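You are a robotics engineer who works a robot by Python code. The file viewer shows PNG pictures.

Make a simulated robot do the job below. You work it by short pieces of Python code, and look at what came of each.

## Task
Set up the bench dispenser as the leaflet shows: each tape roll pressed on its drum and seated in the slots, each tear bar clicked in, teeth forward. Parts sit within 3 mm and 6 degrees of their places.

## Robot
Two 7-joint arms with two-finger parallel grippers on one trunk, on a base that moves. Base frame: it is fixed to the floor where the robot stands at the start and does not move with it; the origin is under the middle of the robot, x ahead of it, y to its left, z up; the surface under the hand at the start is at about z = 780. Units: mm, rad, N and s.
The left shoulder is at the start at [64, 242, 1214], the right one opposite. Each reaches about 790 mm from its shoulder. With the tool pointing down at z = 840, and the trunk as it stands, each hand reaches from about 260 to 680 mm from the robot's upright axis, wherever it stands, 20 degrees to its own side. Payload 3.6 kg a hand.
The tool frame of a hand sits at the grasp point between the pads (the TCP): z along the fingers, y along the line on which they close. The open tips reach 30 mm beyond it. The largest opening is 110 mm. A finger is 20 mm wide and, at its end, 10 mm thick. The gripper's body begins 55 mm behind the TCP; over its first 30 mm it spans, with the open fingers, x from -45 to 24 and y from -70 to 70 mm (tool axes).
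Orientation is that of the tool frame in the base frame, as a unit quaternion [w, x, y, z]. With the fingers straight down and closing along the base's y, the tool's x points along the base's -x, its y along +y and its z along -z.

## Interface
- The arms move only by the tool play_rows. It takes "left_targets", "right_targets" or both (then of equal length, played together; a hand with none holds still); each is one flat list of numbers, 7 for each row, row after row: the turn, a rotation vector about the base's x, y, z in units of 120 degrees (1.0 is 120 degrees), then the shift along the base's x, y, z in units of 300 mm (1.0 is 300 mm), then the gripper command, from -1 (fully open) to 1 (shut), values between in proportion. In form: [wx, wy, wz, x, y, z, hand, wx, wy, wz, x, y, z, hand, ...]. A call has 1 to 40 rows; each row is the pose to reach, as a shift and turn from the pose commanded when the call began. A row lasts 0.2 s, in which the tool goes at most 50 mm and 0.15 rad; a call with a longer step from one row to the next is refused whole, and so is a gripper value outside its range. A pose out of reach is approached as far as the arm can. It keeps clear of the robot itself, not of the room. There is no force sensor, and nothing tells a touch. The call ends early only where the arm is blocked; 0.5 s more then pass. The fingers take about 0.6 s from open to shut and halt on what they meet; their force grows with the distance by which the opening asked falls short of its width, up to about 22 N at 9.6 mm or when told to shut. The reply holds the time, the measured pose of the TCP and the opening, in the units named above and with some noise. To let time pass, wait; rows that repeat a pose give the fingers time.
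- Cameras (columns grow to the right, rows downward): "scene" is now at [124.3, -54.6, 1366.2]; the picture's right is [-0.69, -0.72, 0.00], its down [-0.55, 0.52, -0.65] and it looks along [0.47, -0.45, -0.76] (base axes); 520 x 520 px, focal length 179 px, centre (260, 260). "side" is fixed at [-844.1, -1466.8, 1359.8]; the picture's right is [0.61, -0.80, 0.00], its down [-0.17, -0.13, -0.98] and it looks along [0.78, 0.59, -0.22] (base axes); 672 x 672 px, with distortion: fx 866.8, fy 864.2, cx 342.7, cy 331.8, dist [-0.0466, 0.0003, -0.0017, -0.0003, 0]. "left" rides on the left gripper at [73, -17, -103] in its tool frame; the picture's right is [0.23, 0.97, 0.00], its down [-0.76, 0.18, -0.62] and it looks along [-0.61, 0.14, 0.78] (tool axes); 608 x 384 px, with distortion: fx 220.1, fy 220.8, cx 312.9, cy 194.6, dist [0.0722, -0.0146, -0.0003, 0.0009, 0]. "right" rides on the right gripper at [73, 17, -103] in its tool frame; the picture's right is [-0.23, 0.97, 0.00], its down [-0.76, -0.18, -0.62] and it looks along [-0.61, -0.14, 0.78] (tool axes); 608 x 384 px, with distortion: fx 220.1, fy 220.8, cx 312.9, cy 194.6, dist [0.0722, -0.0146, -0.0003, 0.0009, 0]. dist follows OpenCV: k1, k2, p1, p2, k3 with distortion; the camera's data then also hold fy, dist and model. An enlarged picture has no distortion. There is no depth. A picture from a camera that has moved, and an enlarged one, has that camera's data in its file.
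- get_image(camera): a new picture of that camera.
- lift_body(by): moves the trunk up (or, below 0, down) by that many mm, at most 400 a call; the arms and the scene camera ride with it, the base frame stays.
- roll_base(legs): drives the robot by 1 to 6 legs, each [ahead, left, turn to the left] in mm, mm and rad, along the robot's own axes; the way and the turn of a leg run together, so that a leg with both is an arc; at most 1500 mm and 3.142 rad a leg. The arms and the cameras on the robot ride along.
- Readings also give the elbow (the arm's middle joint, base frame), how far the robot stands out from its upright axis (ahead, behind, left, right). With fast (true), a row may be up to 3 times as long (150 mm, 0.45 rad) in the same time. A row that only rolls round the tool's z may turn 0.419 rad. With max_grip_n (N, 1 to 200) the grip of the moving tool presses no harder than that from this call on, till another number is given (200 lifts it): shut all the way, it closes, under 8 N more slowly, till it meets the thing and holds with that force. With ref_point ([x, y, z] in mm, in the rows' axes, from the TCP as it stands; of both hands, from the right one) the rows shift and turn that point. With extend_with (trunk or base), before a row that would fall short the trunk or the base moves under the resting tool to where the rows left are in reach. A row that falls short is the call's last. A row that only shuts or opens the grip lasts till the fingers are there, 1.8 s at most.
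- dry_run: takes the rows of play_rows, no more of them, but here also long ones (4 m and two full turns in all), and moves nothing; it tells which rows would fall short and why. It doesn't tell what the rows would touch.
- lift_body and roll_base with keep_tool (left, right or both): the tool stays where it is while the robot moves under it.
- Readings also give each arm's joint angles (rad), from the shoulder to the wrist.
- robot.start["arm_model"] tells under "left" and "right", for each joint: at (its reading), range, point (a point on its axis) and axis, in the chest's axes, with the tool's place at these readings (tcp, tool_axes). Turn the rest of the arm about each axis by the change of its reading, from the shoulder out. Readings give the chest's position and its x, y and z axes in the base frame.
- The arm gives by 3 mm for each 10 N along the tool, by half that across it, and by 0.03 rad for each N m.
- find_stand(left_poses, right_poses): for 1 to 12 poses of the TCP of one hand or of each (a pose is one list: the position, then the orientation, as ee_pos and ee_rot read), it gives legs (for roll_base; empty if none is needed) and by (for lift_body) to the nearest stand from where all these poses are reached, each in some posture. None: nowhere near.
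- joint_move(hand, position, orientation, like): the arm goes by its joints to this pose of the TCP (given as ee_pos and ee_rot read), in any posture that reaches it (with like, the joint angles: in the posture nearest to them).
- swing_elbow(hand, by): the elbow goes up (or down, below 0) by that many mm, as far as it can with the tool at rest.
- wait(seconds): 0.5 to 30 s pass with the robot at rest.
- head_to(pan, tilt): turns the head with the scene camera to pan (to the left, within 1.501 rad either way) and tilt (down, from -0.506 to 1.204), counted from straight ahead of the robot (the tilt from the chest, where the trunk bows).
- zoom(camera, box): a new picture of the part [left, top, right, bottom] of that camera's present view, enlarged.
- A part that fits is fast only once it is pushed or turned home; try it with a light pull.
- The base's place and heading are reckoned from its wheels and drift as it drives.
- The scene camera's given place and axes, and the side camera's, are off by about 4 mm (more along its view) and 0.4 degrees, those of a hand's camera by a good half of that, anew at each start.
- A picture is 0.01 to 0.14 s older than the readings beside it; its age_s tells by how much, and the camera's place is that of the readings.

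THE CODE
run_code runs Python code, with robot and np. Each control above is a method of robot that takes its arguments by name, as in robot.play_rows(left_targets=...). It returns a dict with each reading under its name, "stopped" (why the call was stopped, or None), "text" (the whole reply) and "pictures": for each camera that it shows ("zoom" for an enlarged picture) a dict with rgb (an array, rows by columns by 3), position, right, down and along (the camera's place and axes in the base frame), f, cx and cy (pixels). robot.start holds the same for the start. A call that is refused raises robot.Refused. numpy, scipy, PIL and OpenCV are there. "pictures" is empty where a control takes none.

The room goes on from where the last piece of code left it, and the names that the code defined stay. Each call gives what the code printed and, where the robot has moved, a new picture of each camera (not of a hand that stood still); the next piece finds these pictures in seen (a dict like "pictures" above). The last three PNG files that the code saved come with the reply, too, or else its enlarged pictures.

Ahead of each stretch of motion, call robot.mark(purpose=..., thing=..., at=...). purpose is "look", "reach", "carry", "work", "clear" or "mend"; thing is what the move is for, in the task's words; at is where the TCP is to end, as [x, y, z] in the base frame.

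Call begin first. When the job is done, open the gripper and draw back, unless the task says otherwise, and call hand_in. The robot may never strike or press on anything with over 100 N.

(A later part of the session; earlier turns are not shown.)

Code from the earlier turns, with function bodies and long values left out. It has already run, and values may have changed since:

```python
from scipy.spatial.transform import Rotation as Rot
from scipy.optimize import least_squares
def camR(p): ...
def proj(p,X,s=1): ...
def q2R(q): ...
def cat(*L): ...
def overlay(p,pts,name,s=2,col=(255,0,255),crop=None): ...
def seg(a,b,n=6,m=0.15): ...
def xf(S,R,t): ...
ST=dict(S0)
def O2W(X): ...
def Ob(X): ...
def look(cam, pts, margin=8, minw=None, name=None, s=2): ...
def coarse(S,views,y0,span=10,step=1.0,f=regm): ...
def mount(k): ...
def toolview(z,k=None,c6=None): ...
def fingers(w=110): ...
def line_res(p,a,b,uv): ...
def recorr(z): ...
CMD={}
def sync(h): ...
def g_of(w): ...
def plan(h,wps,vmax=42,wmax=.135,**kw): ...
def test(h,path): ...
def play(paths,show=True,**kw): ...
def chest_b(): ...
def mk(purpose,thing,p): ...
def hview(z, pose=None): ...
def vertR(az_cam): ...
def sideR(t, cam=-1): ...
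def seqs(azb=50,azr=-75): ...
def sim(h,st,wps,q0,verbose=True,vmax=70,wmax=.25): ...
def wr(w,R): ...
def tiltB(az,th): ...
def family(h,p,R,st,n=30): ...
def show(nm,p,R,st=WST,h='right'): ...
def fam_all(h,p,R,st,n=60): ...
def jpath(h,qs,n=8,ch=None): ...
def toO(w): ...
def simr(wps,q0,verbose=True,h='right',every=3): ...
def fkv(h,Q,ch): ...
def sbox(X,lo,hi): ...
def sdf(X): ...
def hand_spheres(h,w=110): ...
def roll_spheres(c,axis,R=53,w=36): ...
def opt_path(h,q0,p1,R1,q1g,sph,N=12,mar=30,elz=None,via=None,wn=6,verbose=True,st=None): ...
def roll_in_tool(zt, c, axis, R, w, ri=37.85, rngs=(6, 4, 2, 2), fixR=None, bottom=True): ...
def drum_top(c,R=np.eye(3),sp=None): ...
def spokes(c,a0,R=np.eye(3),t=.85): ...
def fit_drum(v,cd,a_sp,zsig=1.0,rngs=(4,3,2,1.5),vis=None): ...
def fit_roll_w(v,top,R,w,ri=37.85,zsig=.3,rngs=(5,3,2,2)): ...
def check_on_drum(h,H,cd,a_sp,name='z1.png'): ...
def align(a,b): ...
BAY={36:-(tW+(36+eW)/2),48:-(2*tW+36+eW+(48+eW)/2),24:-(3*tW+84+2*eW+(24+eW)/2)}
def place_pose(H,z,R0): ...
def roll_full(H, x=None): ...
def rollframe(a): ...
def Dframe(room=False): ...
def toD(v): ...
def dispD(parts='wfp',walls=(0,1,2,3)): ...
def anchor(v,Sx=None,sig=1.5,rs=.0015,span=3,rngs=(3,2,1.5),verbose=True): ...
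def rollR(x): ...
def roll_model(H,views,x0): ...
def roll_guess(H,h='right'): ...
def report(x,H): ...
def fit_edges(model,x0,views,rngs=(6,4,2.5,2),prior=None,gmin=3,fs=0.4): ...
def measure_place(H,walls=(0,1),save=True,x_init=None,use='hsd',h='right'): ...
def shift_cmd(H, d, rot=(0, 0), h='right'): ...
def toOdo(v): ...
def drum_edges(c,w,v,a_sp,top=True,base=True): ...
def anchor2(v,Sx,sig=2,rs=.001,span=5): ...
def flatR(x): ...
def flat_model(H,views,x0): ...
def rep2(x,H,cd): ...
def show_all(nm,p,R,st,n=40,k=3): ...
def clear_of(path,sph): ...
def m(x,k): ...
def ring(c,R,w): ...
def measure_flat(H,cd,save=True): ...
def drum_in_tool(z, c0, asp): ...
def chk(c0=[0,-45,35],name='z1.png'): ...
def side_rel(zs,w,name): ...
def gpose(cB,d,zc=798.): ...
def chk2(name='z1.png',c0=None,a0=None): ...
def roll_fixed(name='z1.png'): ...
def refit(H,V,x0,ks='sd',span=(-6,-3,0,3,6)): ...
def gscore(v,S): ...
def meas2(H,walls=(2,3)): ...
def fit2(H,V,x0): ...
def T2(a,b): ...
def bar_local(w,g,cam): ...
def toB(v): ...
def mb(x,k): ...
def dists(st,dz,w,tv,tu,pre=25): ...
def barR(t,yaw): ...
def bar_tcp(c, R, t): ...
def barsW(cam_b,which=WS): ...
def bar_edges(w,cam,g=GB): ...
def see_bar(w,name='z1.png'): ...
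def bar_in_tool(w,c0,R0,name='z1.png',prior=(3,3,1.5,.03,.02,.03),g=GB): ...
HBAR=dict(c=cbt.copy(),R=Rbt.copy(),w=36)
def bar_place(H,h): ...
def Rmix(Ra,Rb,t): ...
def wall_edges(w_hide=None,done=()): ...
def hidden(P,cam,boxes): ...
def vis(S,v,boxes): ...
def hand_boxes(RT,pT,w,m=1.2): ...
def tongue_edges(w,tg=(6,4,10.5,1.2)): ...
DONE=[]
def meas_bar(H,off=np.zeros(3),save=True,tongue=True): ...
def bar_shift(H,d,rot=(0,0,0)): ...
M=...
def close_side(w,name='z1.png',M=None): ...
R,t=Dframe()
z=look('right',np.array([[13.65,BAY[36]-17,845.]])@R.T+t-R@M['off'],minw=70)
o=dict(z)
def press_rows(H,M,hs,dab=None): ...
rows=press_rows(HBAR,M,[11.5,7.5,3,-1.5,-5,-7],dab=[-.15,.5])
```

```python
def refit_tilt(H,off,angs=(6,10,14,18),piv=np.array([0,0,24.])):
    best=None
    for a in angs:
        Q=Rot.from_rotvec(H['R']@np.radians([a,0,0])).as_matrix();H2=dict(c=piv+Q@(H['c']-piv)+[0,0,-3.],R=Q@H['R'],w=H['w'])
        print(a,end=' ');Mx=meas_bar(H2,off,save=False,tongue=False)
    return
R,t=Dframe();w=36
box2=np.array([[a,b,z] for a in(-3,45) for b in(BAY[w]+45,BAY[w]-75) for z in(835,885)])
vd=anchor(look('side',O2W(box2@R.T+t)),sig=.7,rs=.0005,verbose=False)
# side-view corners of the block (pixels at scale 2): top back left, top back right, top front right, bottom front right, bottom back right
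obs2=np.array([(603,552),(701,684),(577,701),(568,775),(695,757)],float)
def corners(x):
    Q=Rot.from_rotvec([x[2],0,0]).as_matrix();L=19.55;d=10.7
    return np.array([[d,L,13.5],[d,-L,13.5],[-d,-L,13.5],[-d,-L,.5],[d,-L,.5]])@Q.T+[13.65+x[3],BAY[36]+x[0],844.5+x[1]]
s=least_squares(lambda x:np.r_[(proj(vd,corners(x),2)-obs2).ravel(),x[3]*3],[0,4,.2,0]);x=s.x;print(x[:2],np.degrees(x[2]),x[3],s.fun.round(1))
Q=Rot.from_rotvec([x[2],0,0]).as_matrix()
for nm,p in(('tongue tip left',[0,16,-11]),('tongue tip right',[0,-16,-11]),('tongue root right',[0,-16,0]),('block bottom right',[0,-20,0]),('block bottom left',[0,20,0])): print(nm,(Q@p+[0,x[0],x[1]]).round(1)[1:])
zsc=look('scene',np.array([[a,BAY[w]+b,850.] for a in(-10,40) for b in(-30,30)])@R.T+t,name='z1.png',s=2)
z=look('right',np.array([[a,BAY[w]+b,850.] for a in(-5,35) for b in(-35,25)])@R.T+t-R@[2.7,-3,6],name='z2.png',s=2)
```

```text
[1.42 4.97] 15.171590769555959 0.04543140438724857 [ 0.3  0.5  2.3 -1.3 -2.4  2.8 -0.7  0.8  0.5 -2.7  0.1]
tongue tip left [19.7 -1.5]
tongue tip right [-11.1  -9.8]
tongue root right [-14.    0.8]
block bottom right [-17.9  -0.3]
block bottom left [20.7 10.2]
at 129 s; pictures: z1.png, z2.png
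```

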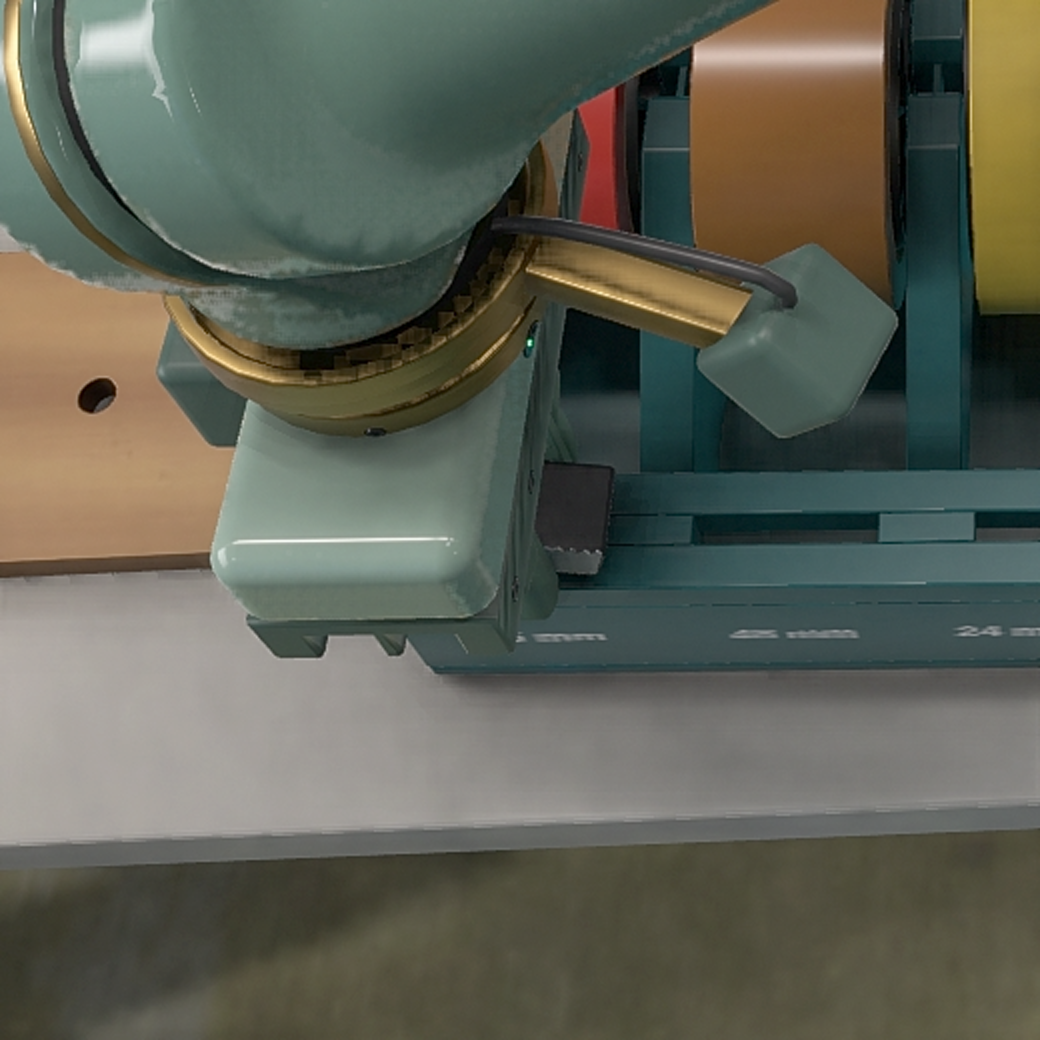

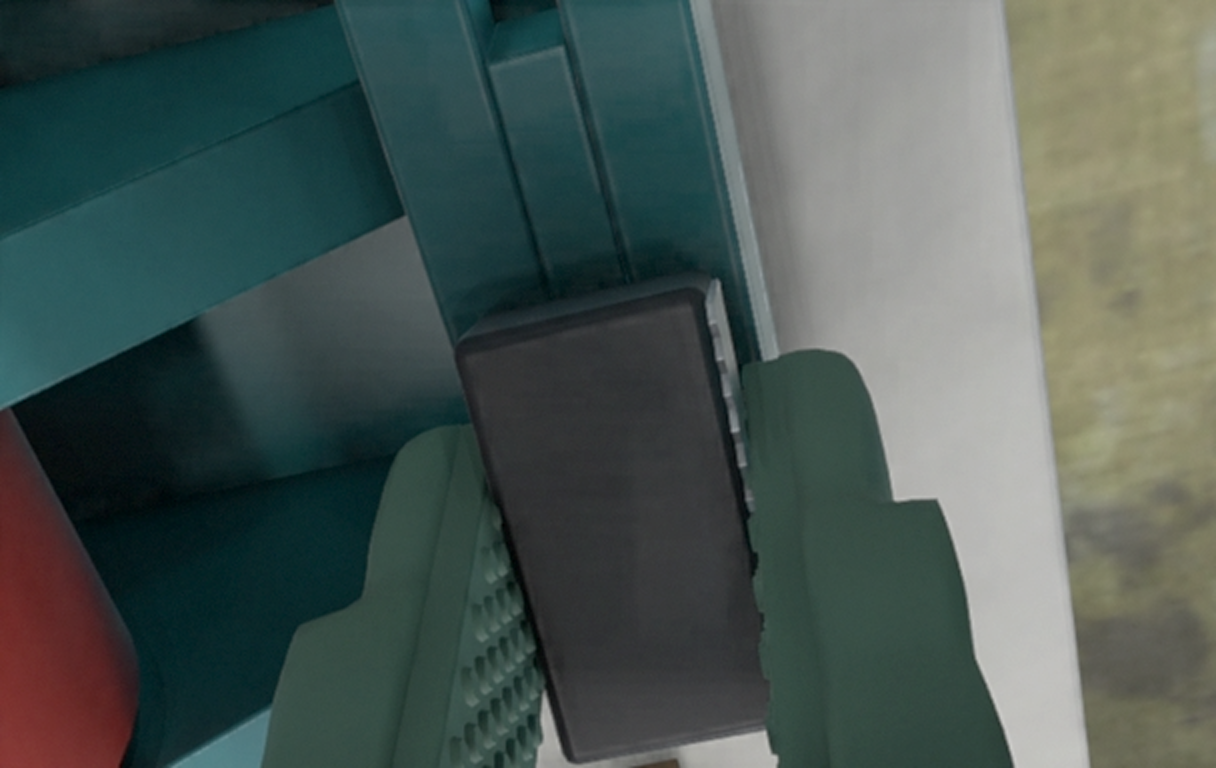

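```python
R,t=Dframe();RT=R.T@q2R(ST['right_ee_rot']);pc=R.T@(CMD['right'][0]-t);off=np.array([2.0,-3.2,7.2])
cD=np.array([13.7,BAY[36]+x[0],844.5+x[1]])+Q@[0,0,.5]
H2=dict(c=RT.T@(cD-pc-off),R=RT.T@Q,w=36);print(H2['c'])
cbt2,Rbt2=bar_in_tool(36,H2['c'],H2['R'],name='z3.png',prior=(3,1,1.5,.03,.004,.004));H2=dict(c=cbt2,R=Rbt2,w=36)
M2=meas_bar(H2,off,tongue=False)
```

```text
[-2.28 -1.13 28.45]
bar in tool [-1.74 -0.56 28.45] [ 2.26 -0.12  0.31] (np.float64(0.042517941695506954), np.float64(0.9815618221258134), 922)
da -0.33 db 0.76 h 5.31  tip da -0.30 db 3.73  rot [15.65 -0.17  0.17] in tool [-2.04 -0.48 28.81] true-cmd [ 2.27 -3.48  7.92] inset -0.23 [   0.02    0.99 2014.  ]
at 129 s; pictures: z3.png, z1.png, z2.png
```

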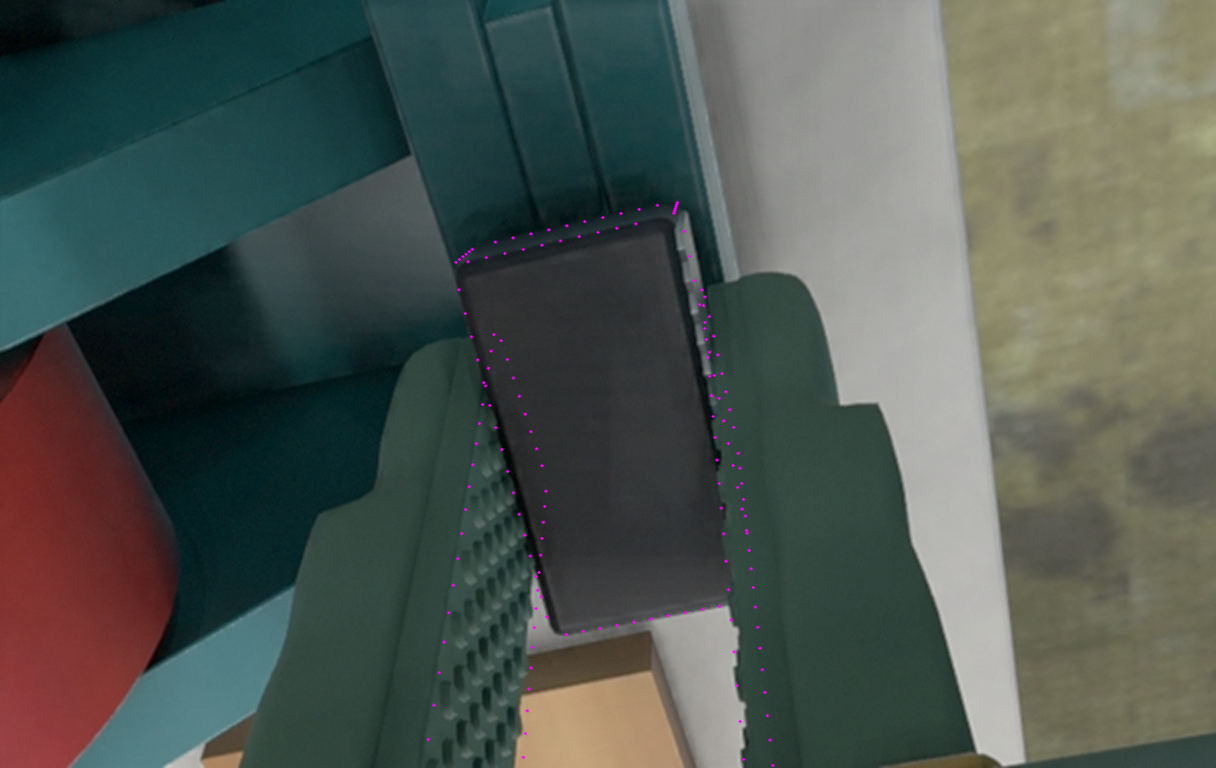

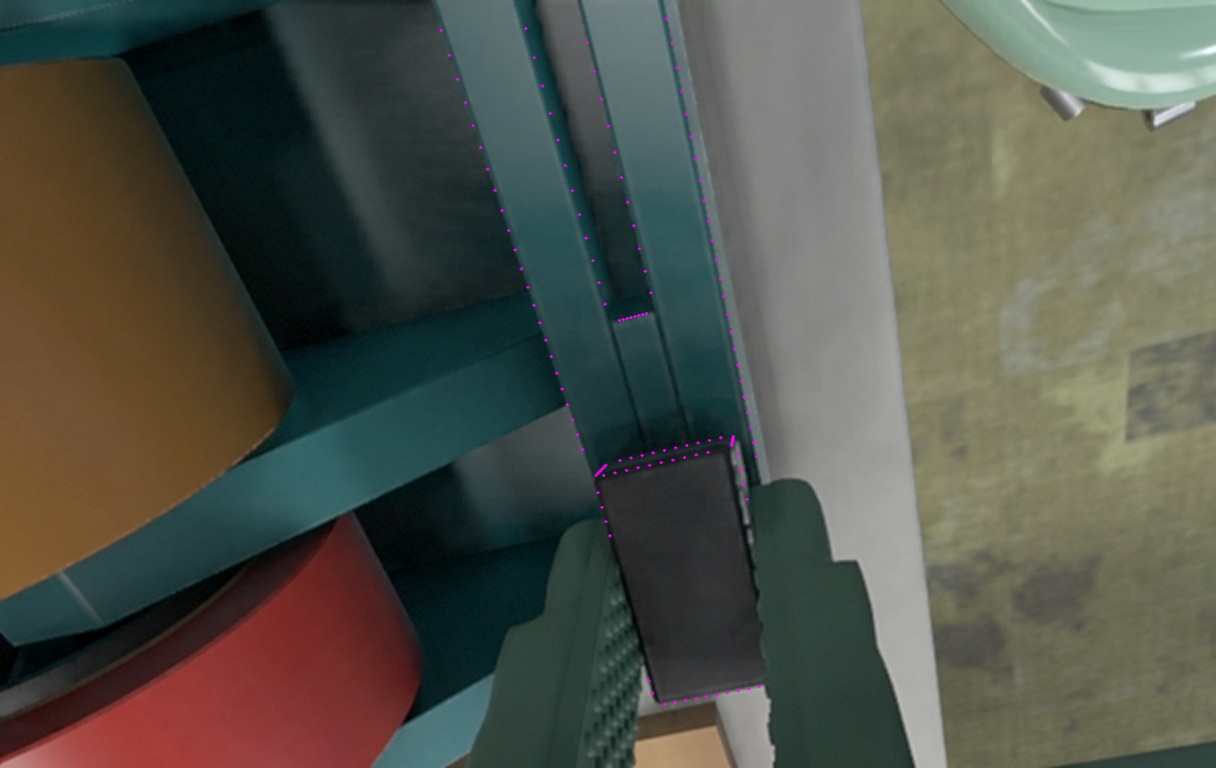

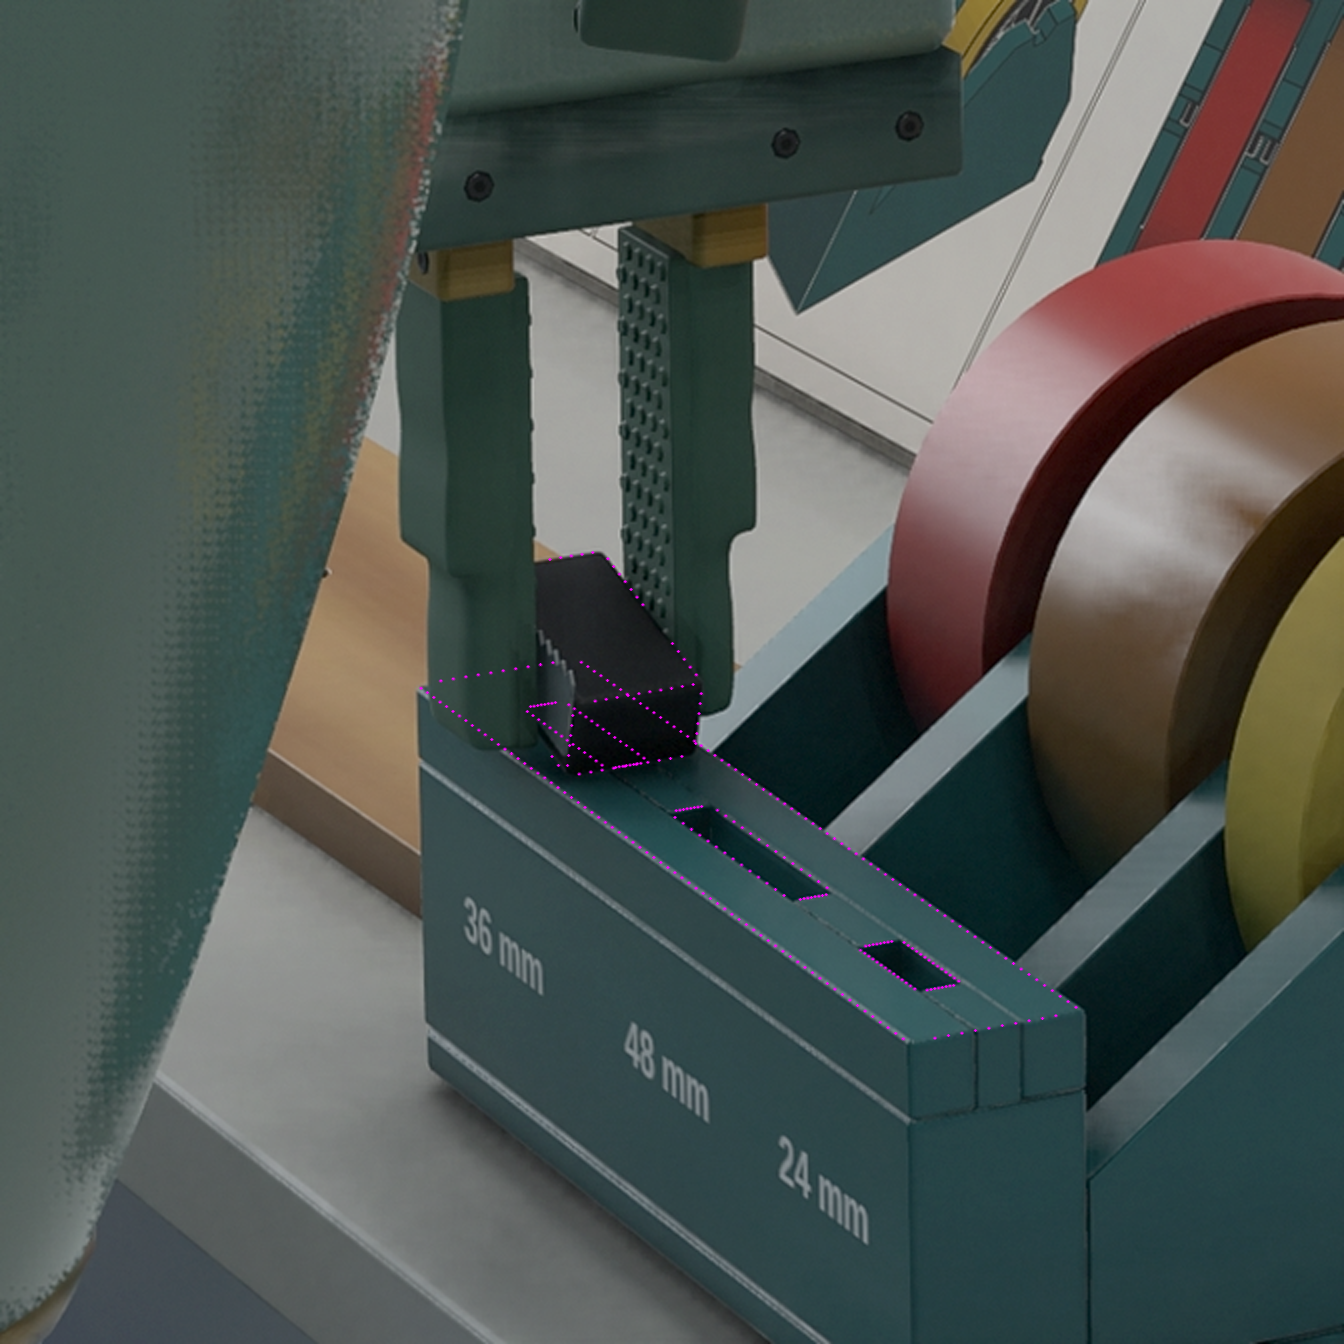

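```python
H2=dict(c=M2['c'],R=M2['R'],w=36)
def bar_cmd(H,off,da,db,h,tilt,RTerr=np.eye(3)):
    # commanded pose that puts the middle of the block's underside at (da,db,h) from the pocket, left end up by tilt
    R,t=Dframe();Q=Rot.from_rotvec([np.radians(tilt),0,0]).as_matrix();RT=Q@H['R'].T
    c=np.array([13.65+da,BAY[H['w']]+db,844.5+h])+Q@[0,0,.5];return R@(c-RT@H['c']-off)+t,R@RT,1.
off0=np.array([2.8,-3.7,.5])
rows=[bar_cmd(H2,off0,0,.8,6.4,15.4),bar_cmd(H2,off0,0,-.4,8.2,10.5),bar_cmd(H2,off0,0,-1.3,9.5,6)]
for p,R_,g in rows: print(Ob(p),Ob(CMD['right'][0]))
print(test('right',rows))
mk('mend','36 mm tear bar',rows[-1][0])
r=play({'right':rows})
M3=meas_bar(H2,off0,tongue=False);vd=close_side(36,'z3.png')
```

```text
[ 432.71 -289.32  879.69] [ 432.82 -289.58  871.18]
[ 432.75 -288.01  881.57] [ 432.82 -289.58  871.18]
[ 432.78 -286.61  882.76] [ 432.82 -289.58  871.18]
(3, 'every row is in reach')
right rows 3 t 129.8 at [ 434.64 -287.5   884.1 ] err [ 1.86 -0.89  1.34] rot err deg [ 0.2  -0.27 -0.05] w 21.7 elbow [ 580.35 -507.08 1054.7 ] q [1.136, 0.414, -1.415, 1.944, 1.977, -2.262, 1.475] chest z 1212.9
da -0.37 db 0.25 h 9.49  tip da -0.31 db 1.44  rot [ 6.2  -0.27 -0.04] in tool [-2.04 -0.48 28.81] true-cmd [ 2.3 -2.2  0.5] inset 0.00 [   0.      0.98 1993.  ]
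at 130 s; pictures: scene, right, side, z1.png, z2.png, z3.png
```

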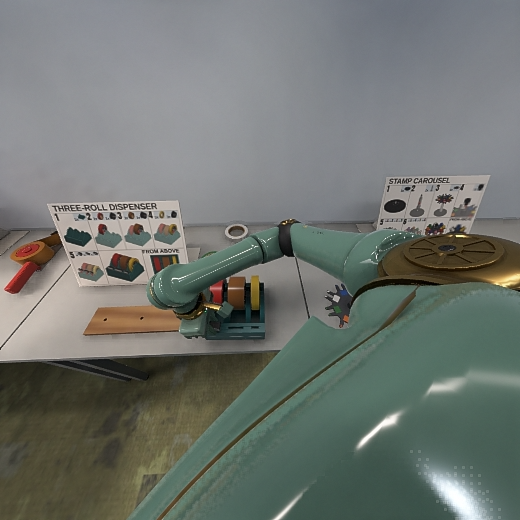

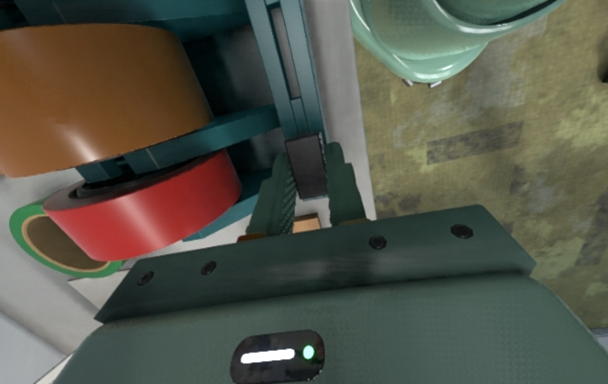

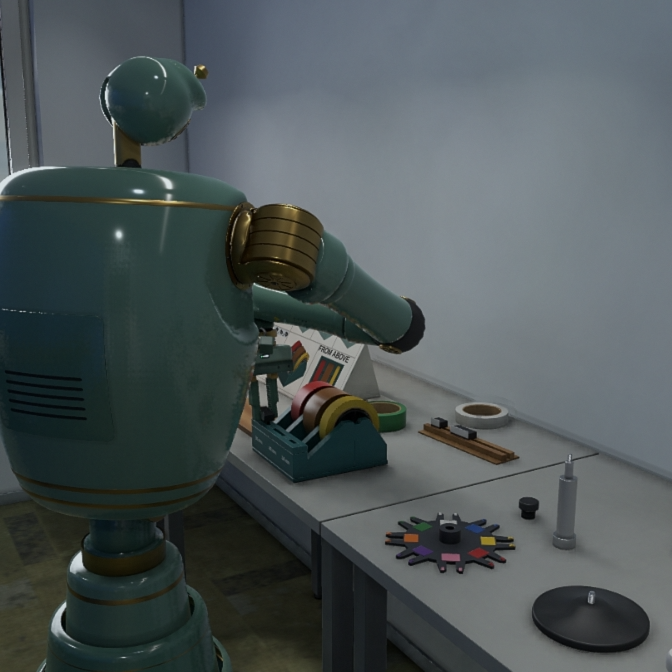

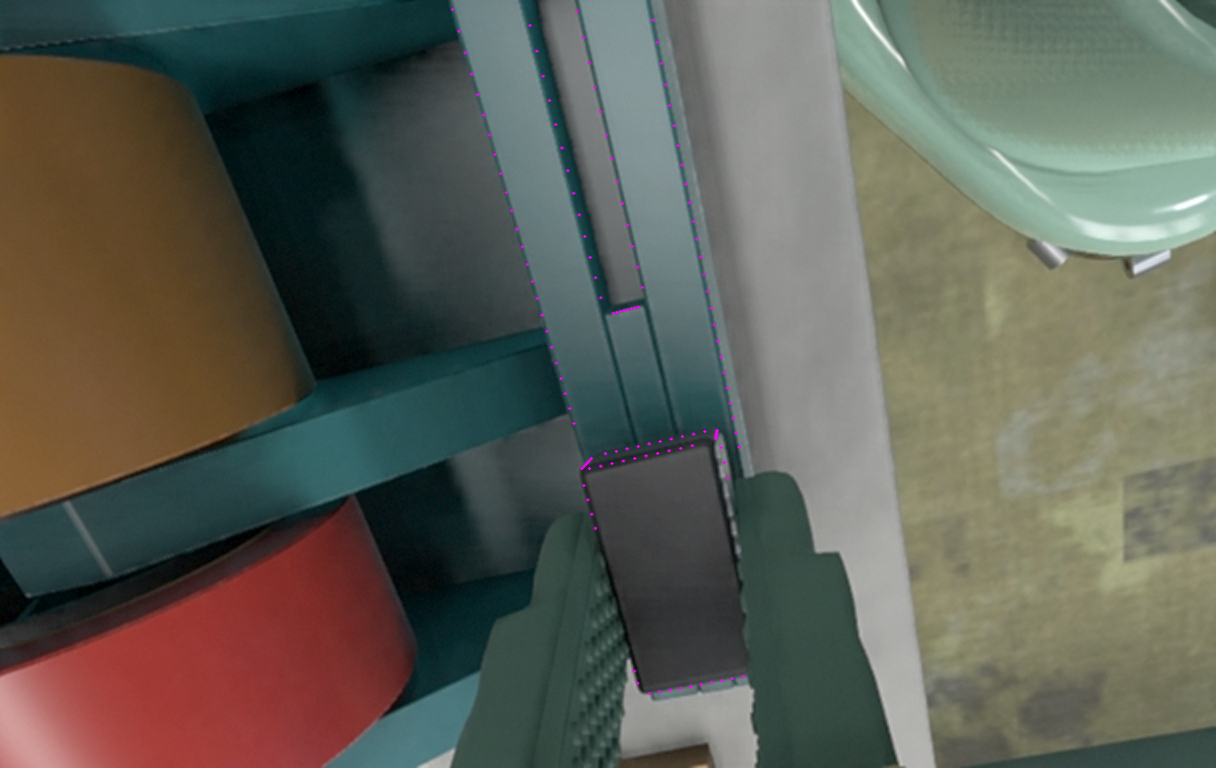

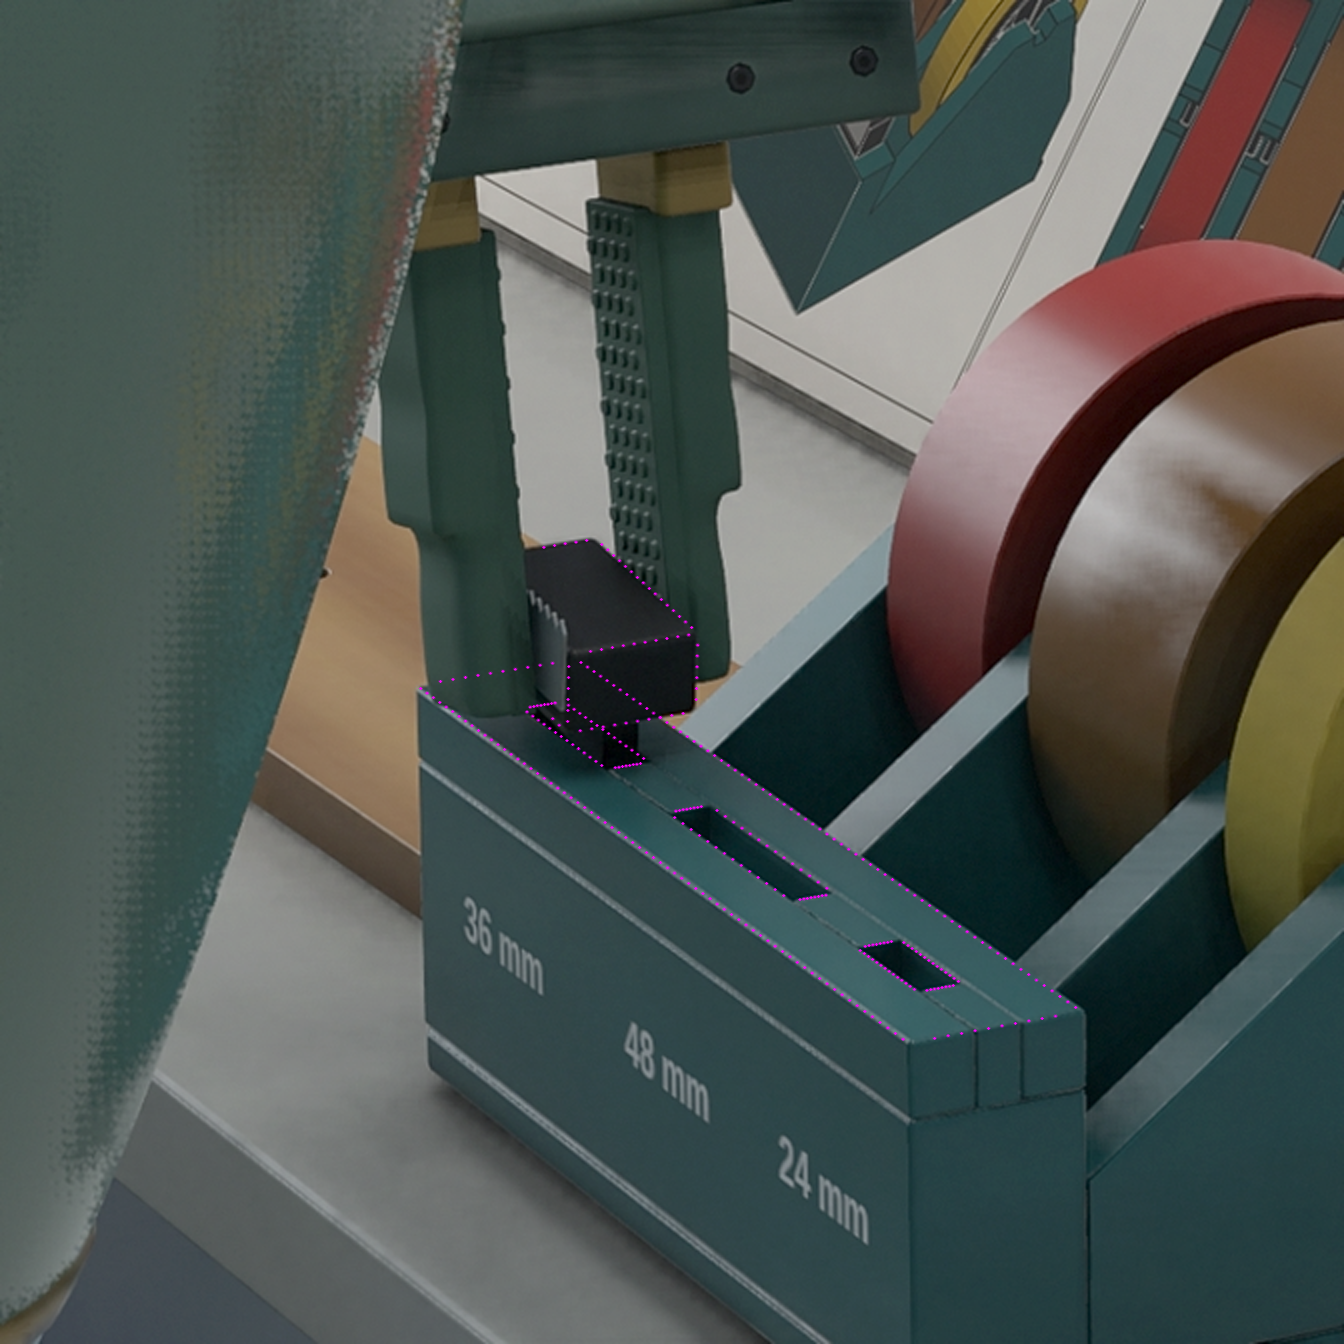

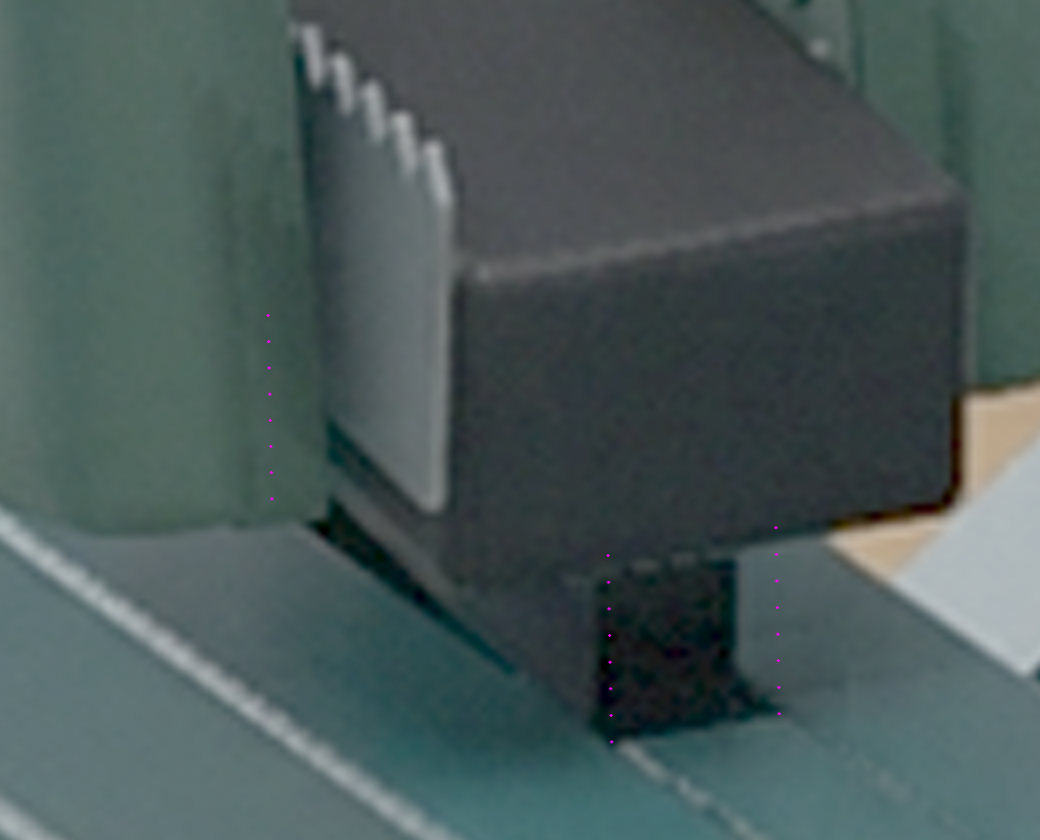

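```python
off1=np.array([2.3,-2.2,.5])
r=play({'right':[bar_cmd(H2,off1,0,-1.9,9.5,6)]})
M3=meas_bar(H2,off1,tongue=False,save=False)
if M3['db']<0.35:
    off1=np.array([2.3,-2.0,.5])
    r=play({'right':[bar_cmd(H2,off1,0,-1.4,7.9,3.5),bar_cmd(H2,off1,0,-1.0,6.4,1),bar_cmd(H2,off1,0,-.9,5.3,0)]})
M3=meas_bar(H2,off1+[0,.5,0],tongue=False);vd=close_side(36,'z3.png')
```

```text
right rows 1 t 130.4 at [ 434.16 -289.66  882.9 ] err [ 0.93 -0.94  0.14] rot err deg [ 0.23 -0.04 -0.33] w 21.7 elbow [ 576.52 -509.05 1056.4 ] q [1.136, 0.419, -1.415, 1.948, 1.977, -2.26, 1.473] chest z 1213.0
da -0.58 db -0.44 h 10.20  tip da -0.56 db 0.80  rot [ 6.45 -0.07 -0.44] in tool [-3.01 -0.68 29.68] true-cmd [ 1.52 -1.63  2.22] inset 0.25 [   0.03    0.98 2025.  ]
da -0.62 db -0.48 h 10.18  tip da -0.61 db 0.75  rot [ 6.38 -0.06 -0.41] in tool [-2.95 -0.65 29.65] true-cmd [ 1.5  -1.61  2.17] inset 0.26 [   0.02    0.99 2018.  ]
at 130 s; pictures: scene, side, z1.png, z2.png, z3.png
```

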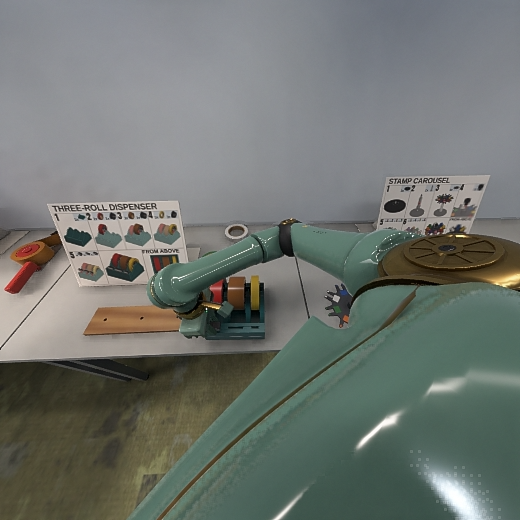

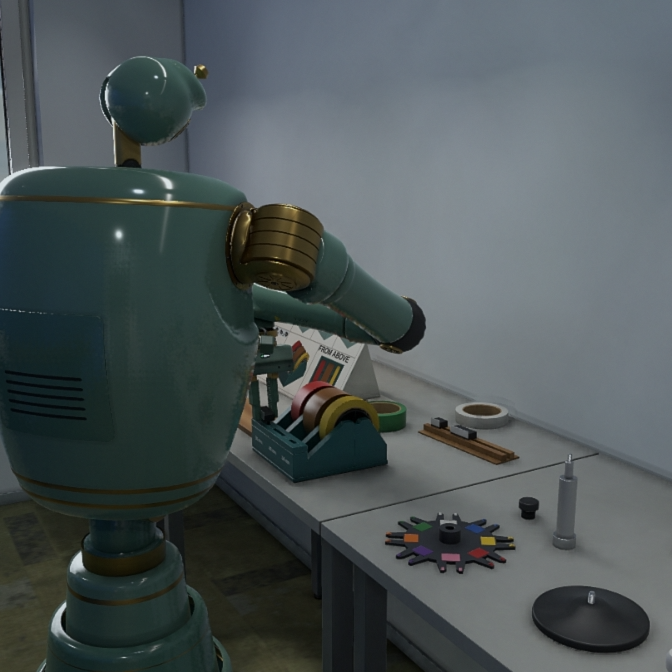

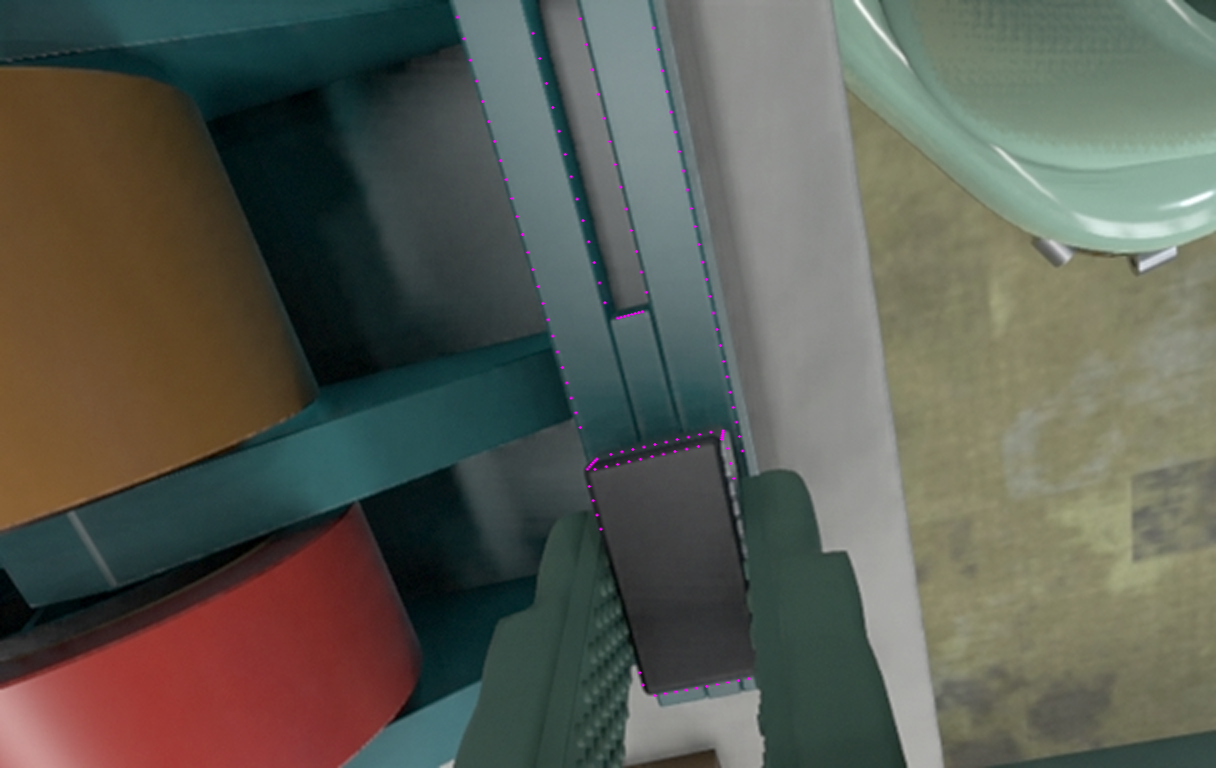

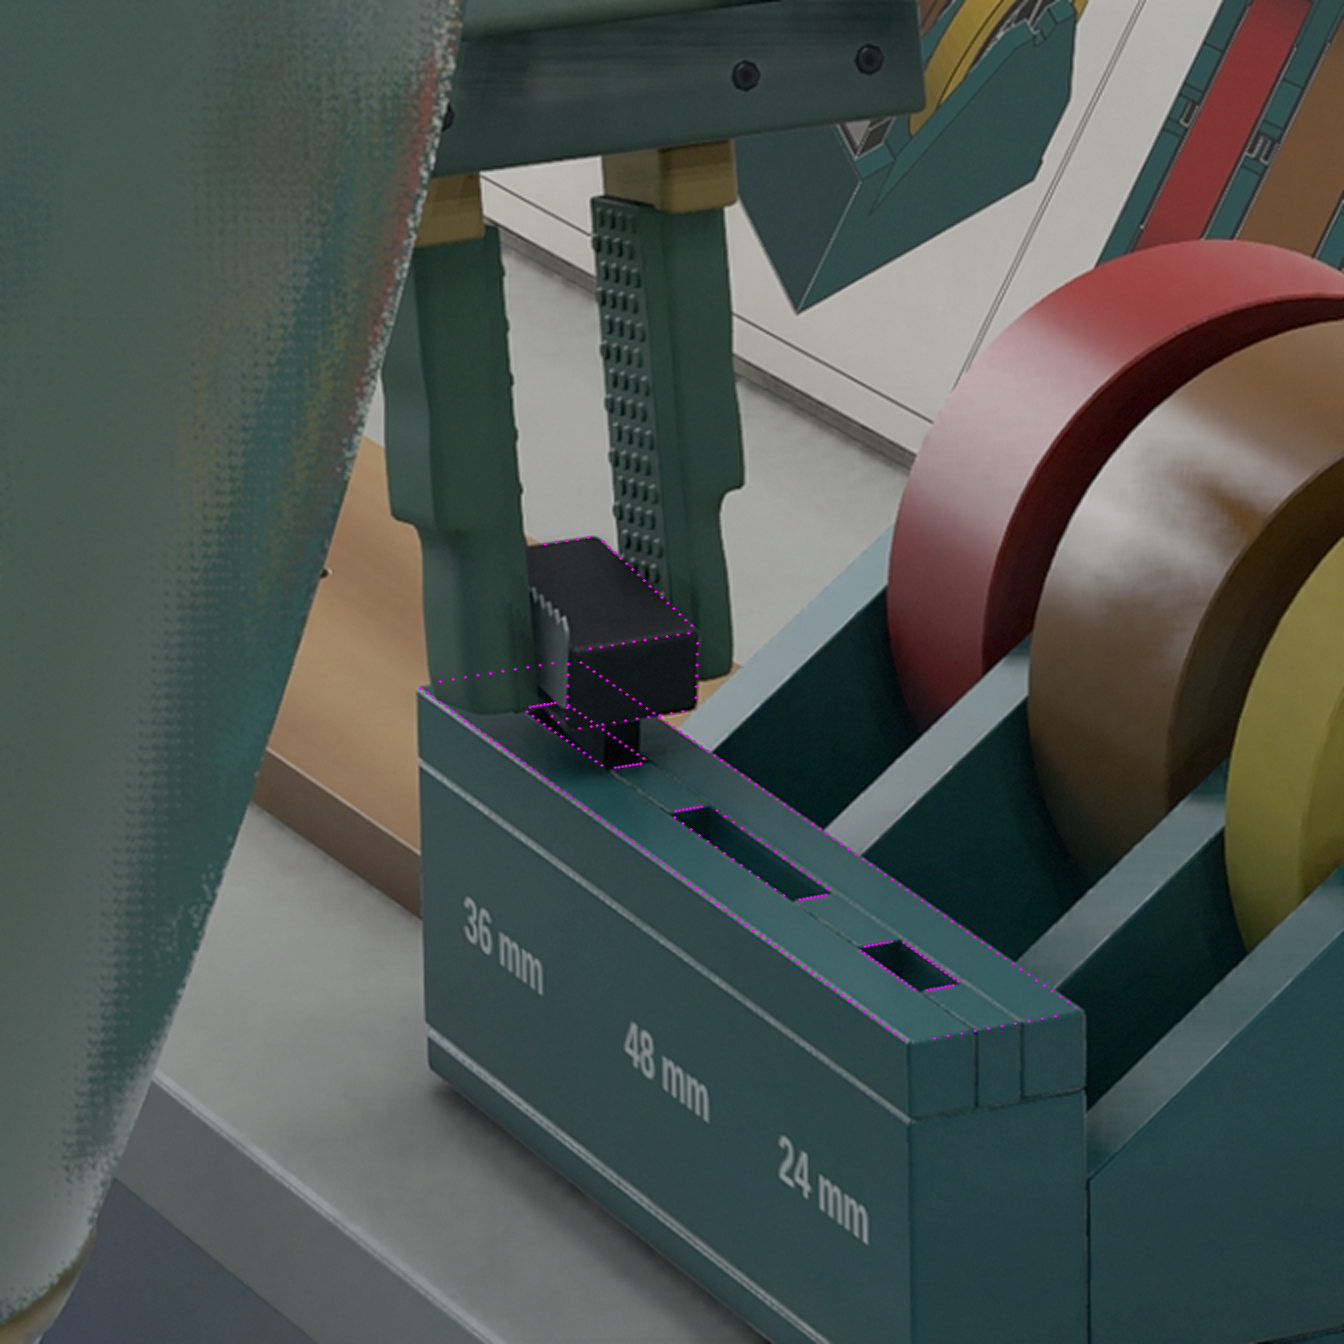

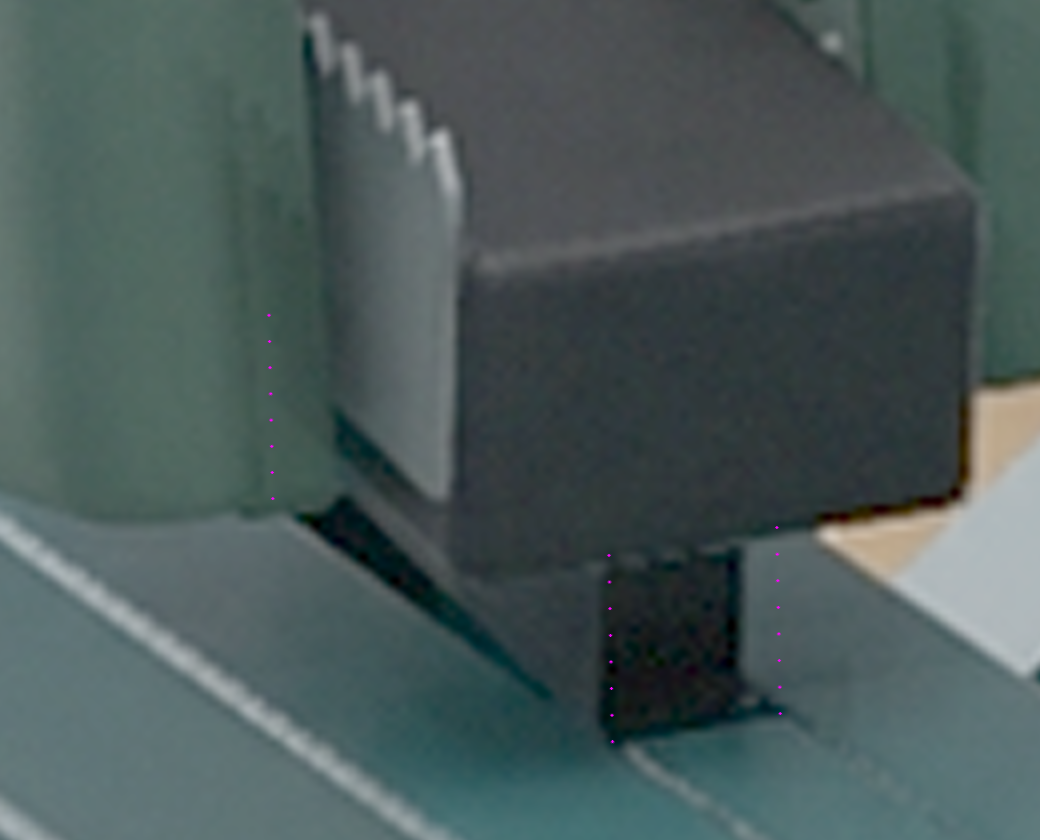

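```python
off1=np.array([2.1,-0.9,1.0])
r=play({'right':[bar_cmd(H2,off1,0,-2.1,9.0,6)]})
M3=meas_bar(H2,off1,tongue=False);vd=close_side(36,'z3.png')
```

```text
right rows 1 t 130.8 at [ 434.31 -290.03  882.8 ] err [0.92 0.2  1.04] rot err deg [ 0.39 -0.   -0.23] w 21.7 elbow [ 580.77 -511.37 1056.4 ] q [1.134, 0.421, -1.414, 1.95, 1.976, -2.258, 1.471] chest z 1213.0
da -0.66 db -1.04 h 10.08  tip da -0.65 db 0.21  rot [ 6.52 -0.06 -0.3 ] in tool [-2.84 -0.66 29.26] true-cmd [ 1.27 -0.7   2.68] inset 0.34 [   0.02    0.98 2026.  ]
at 131 s; pictures: scene, side, z1.png, z2.png, z3.png
```

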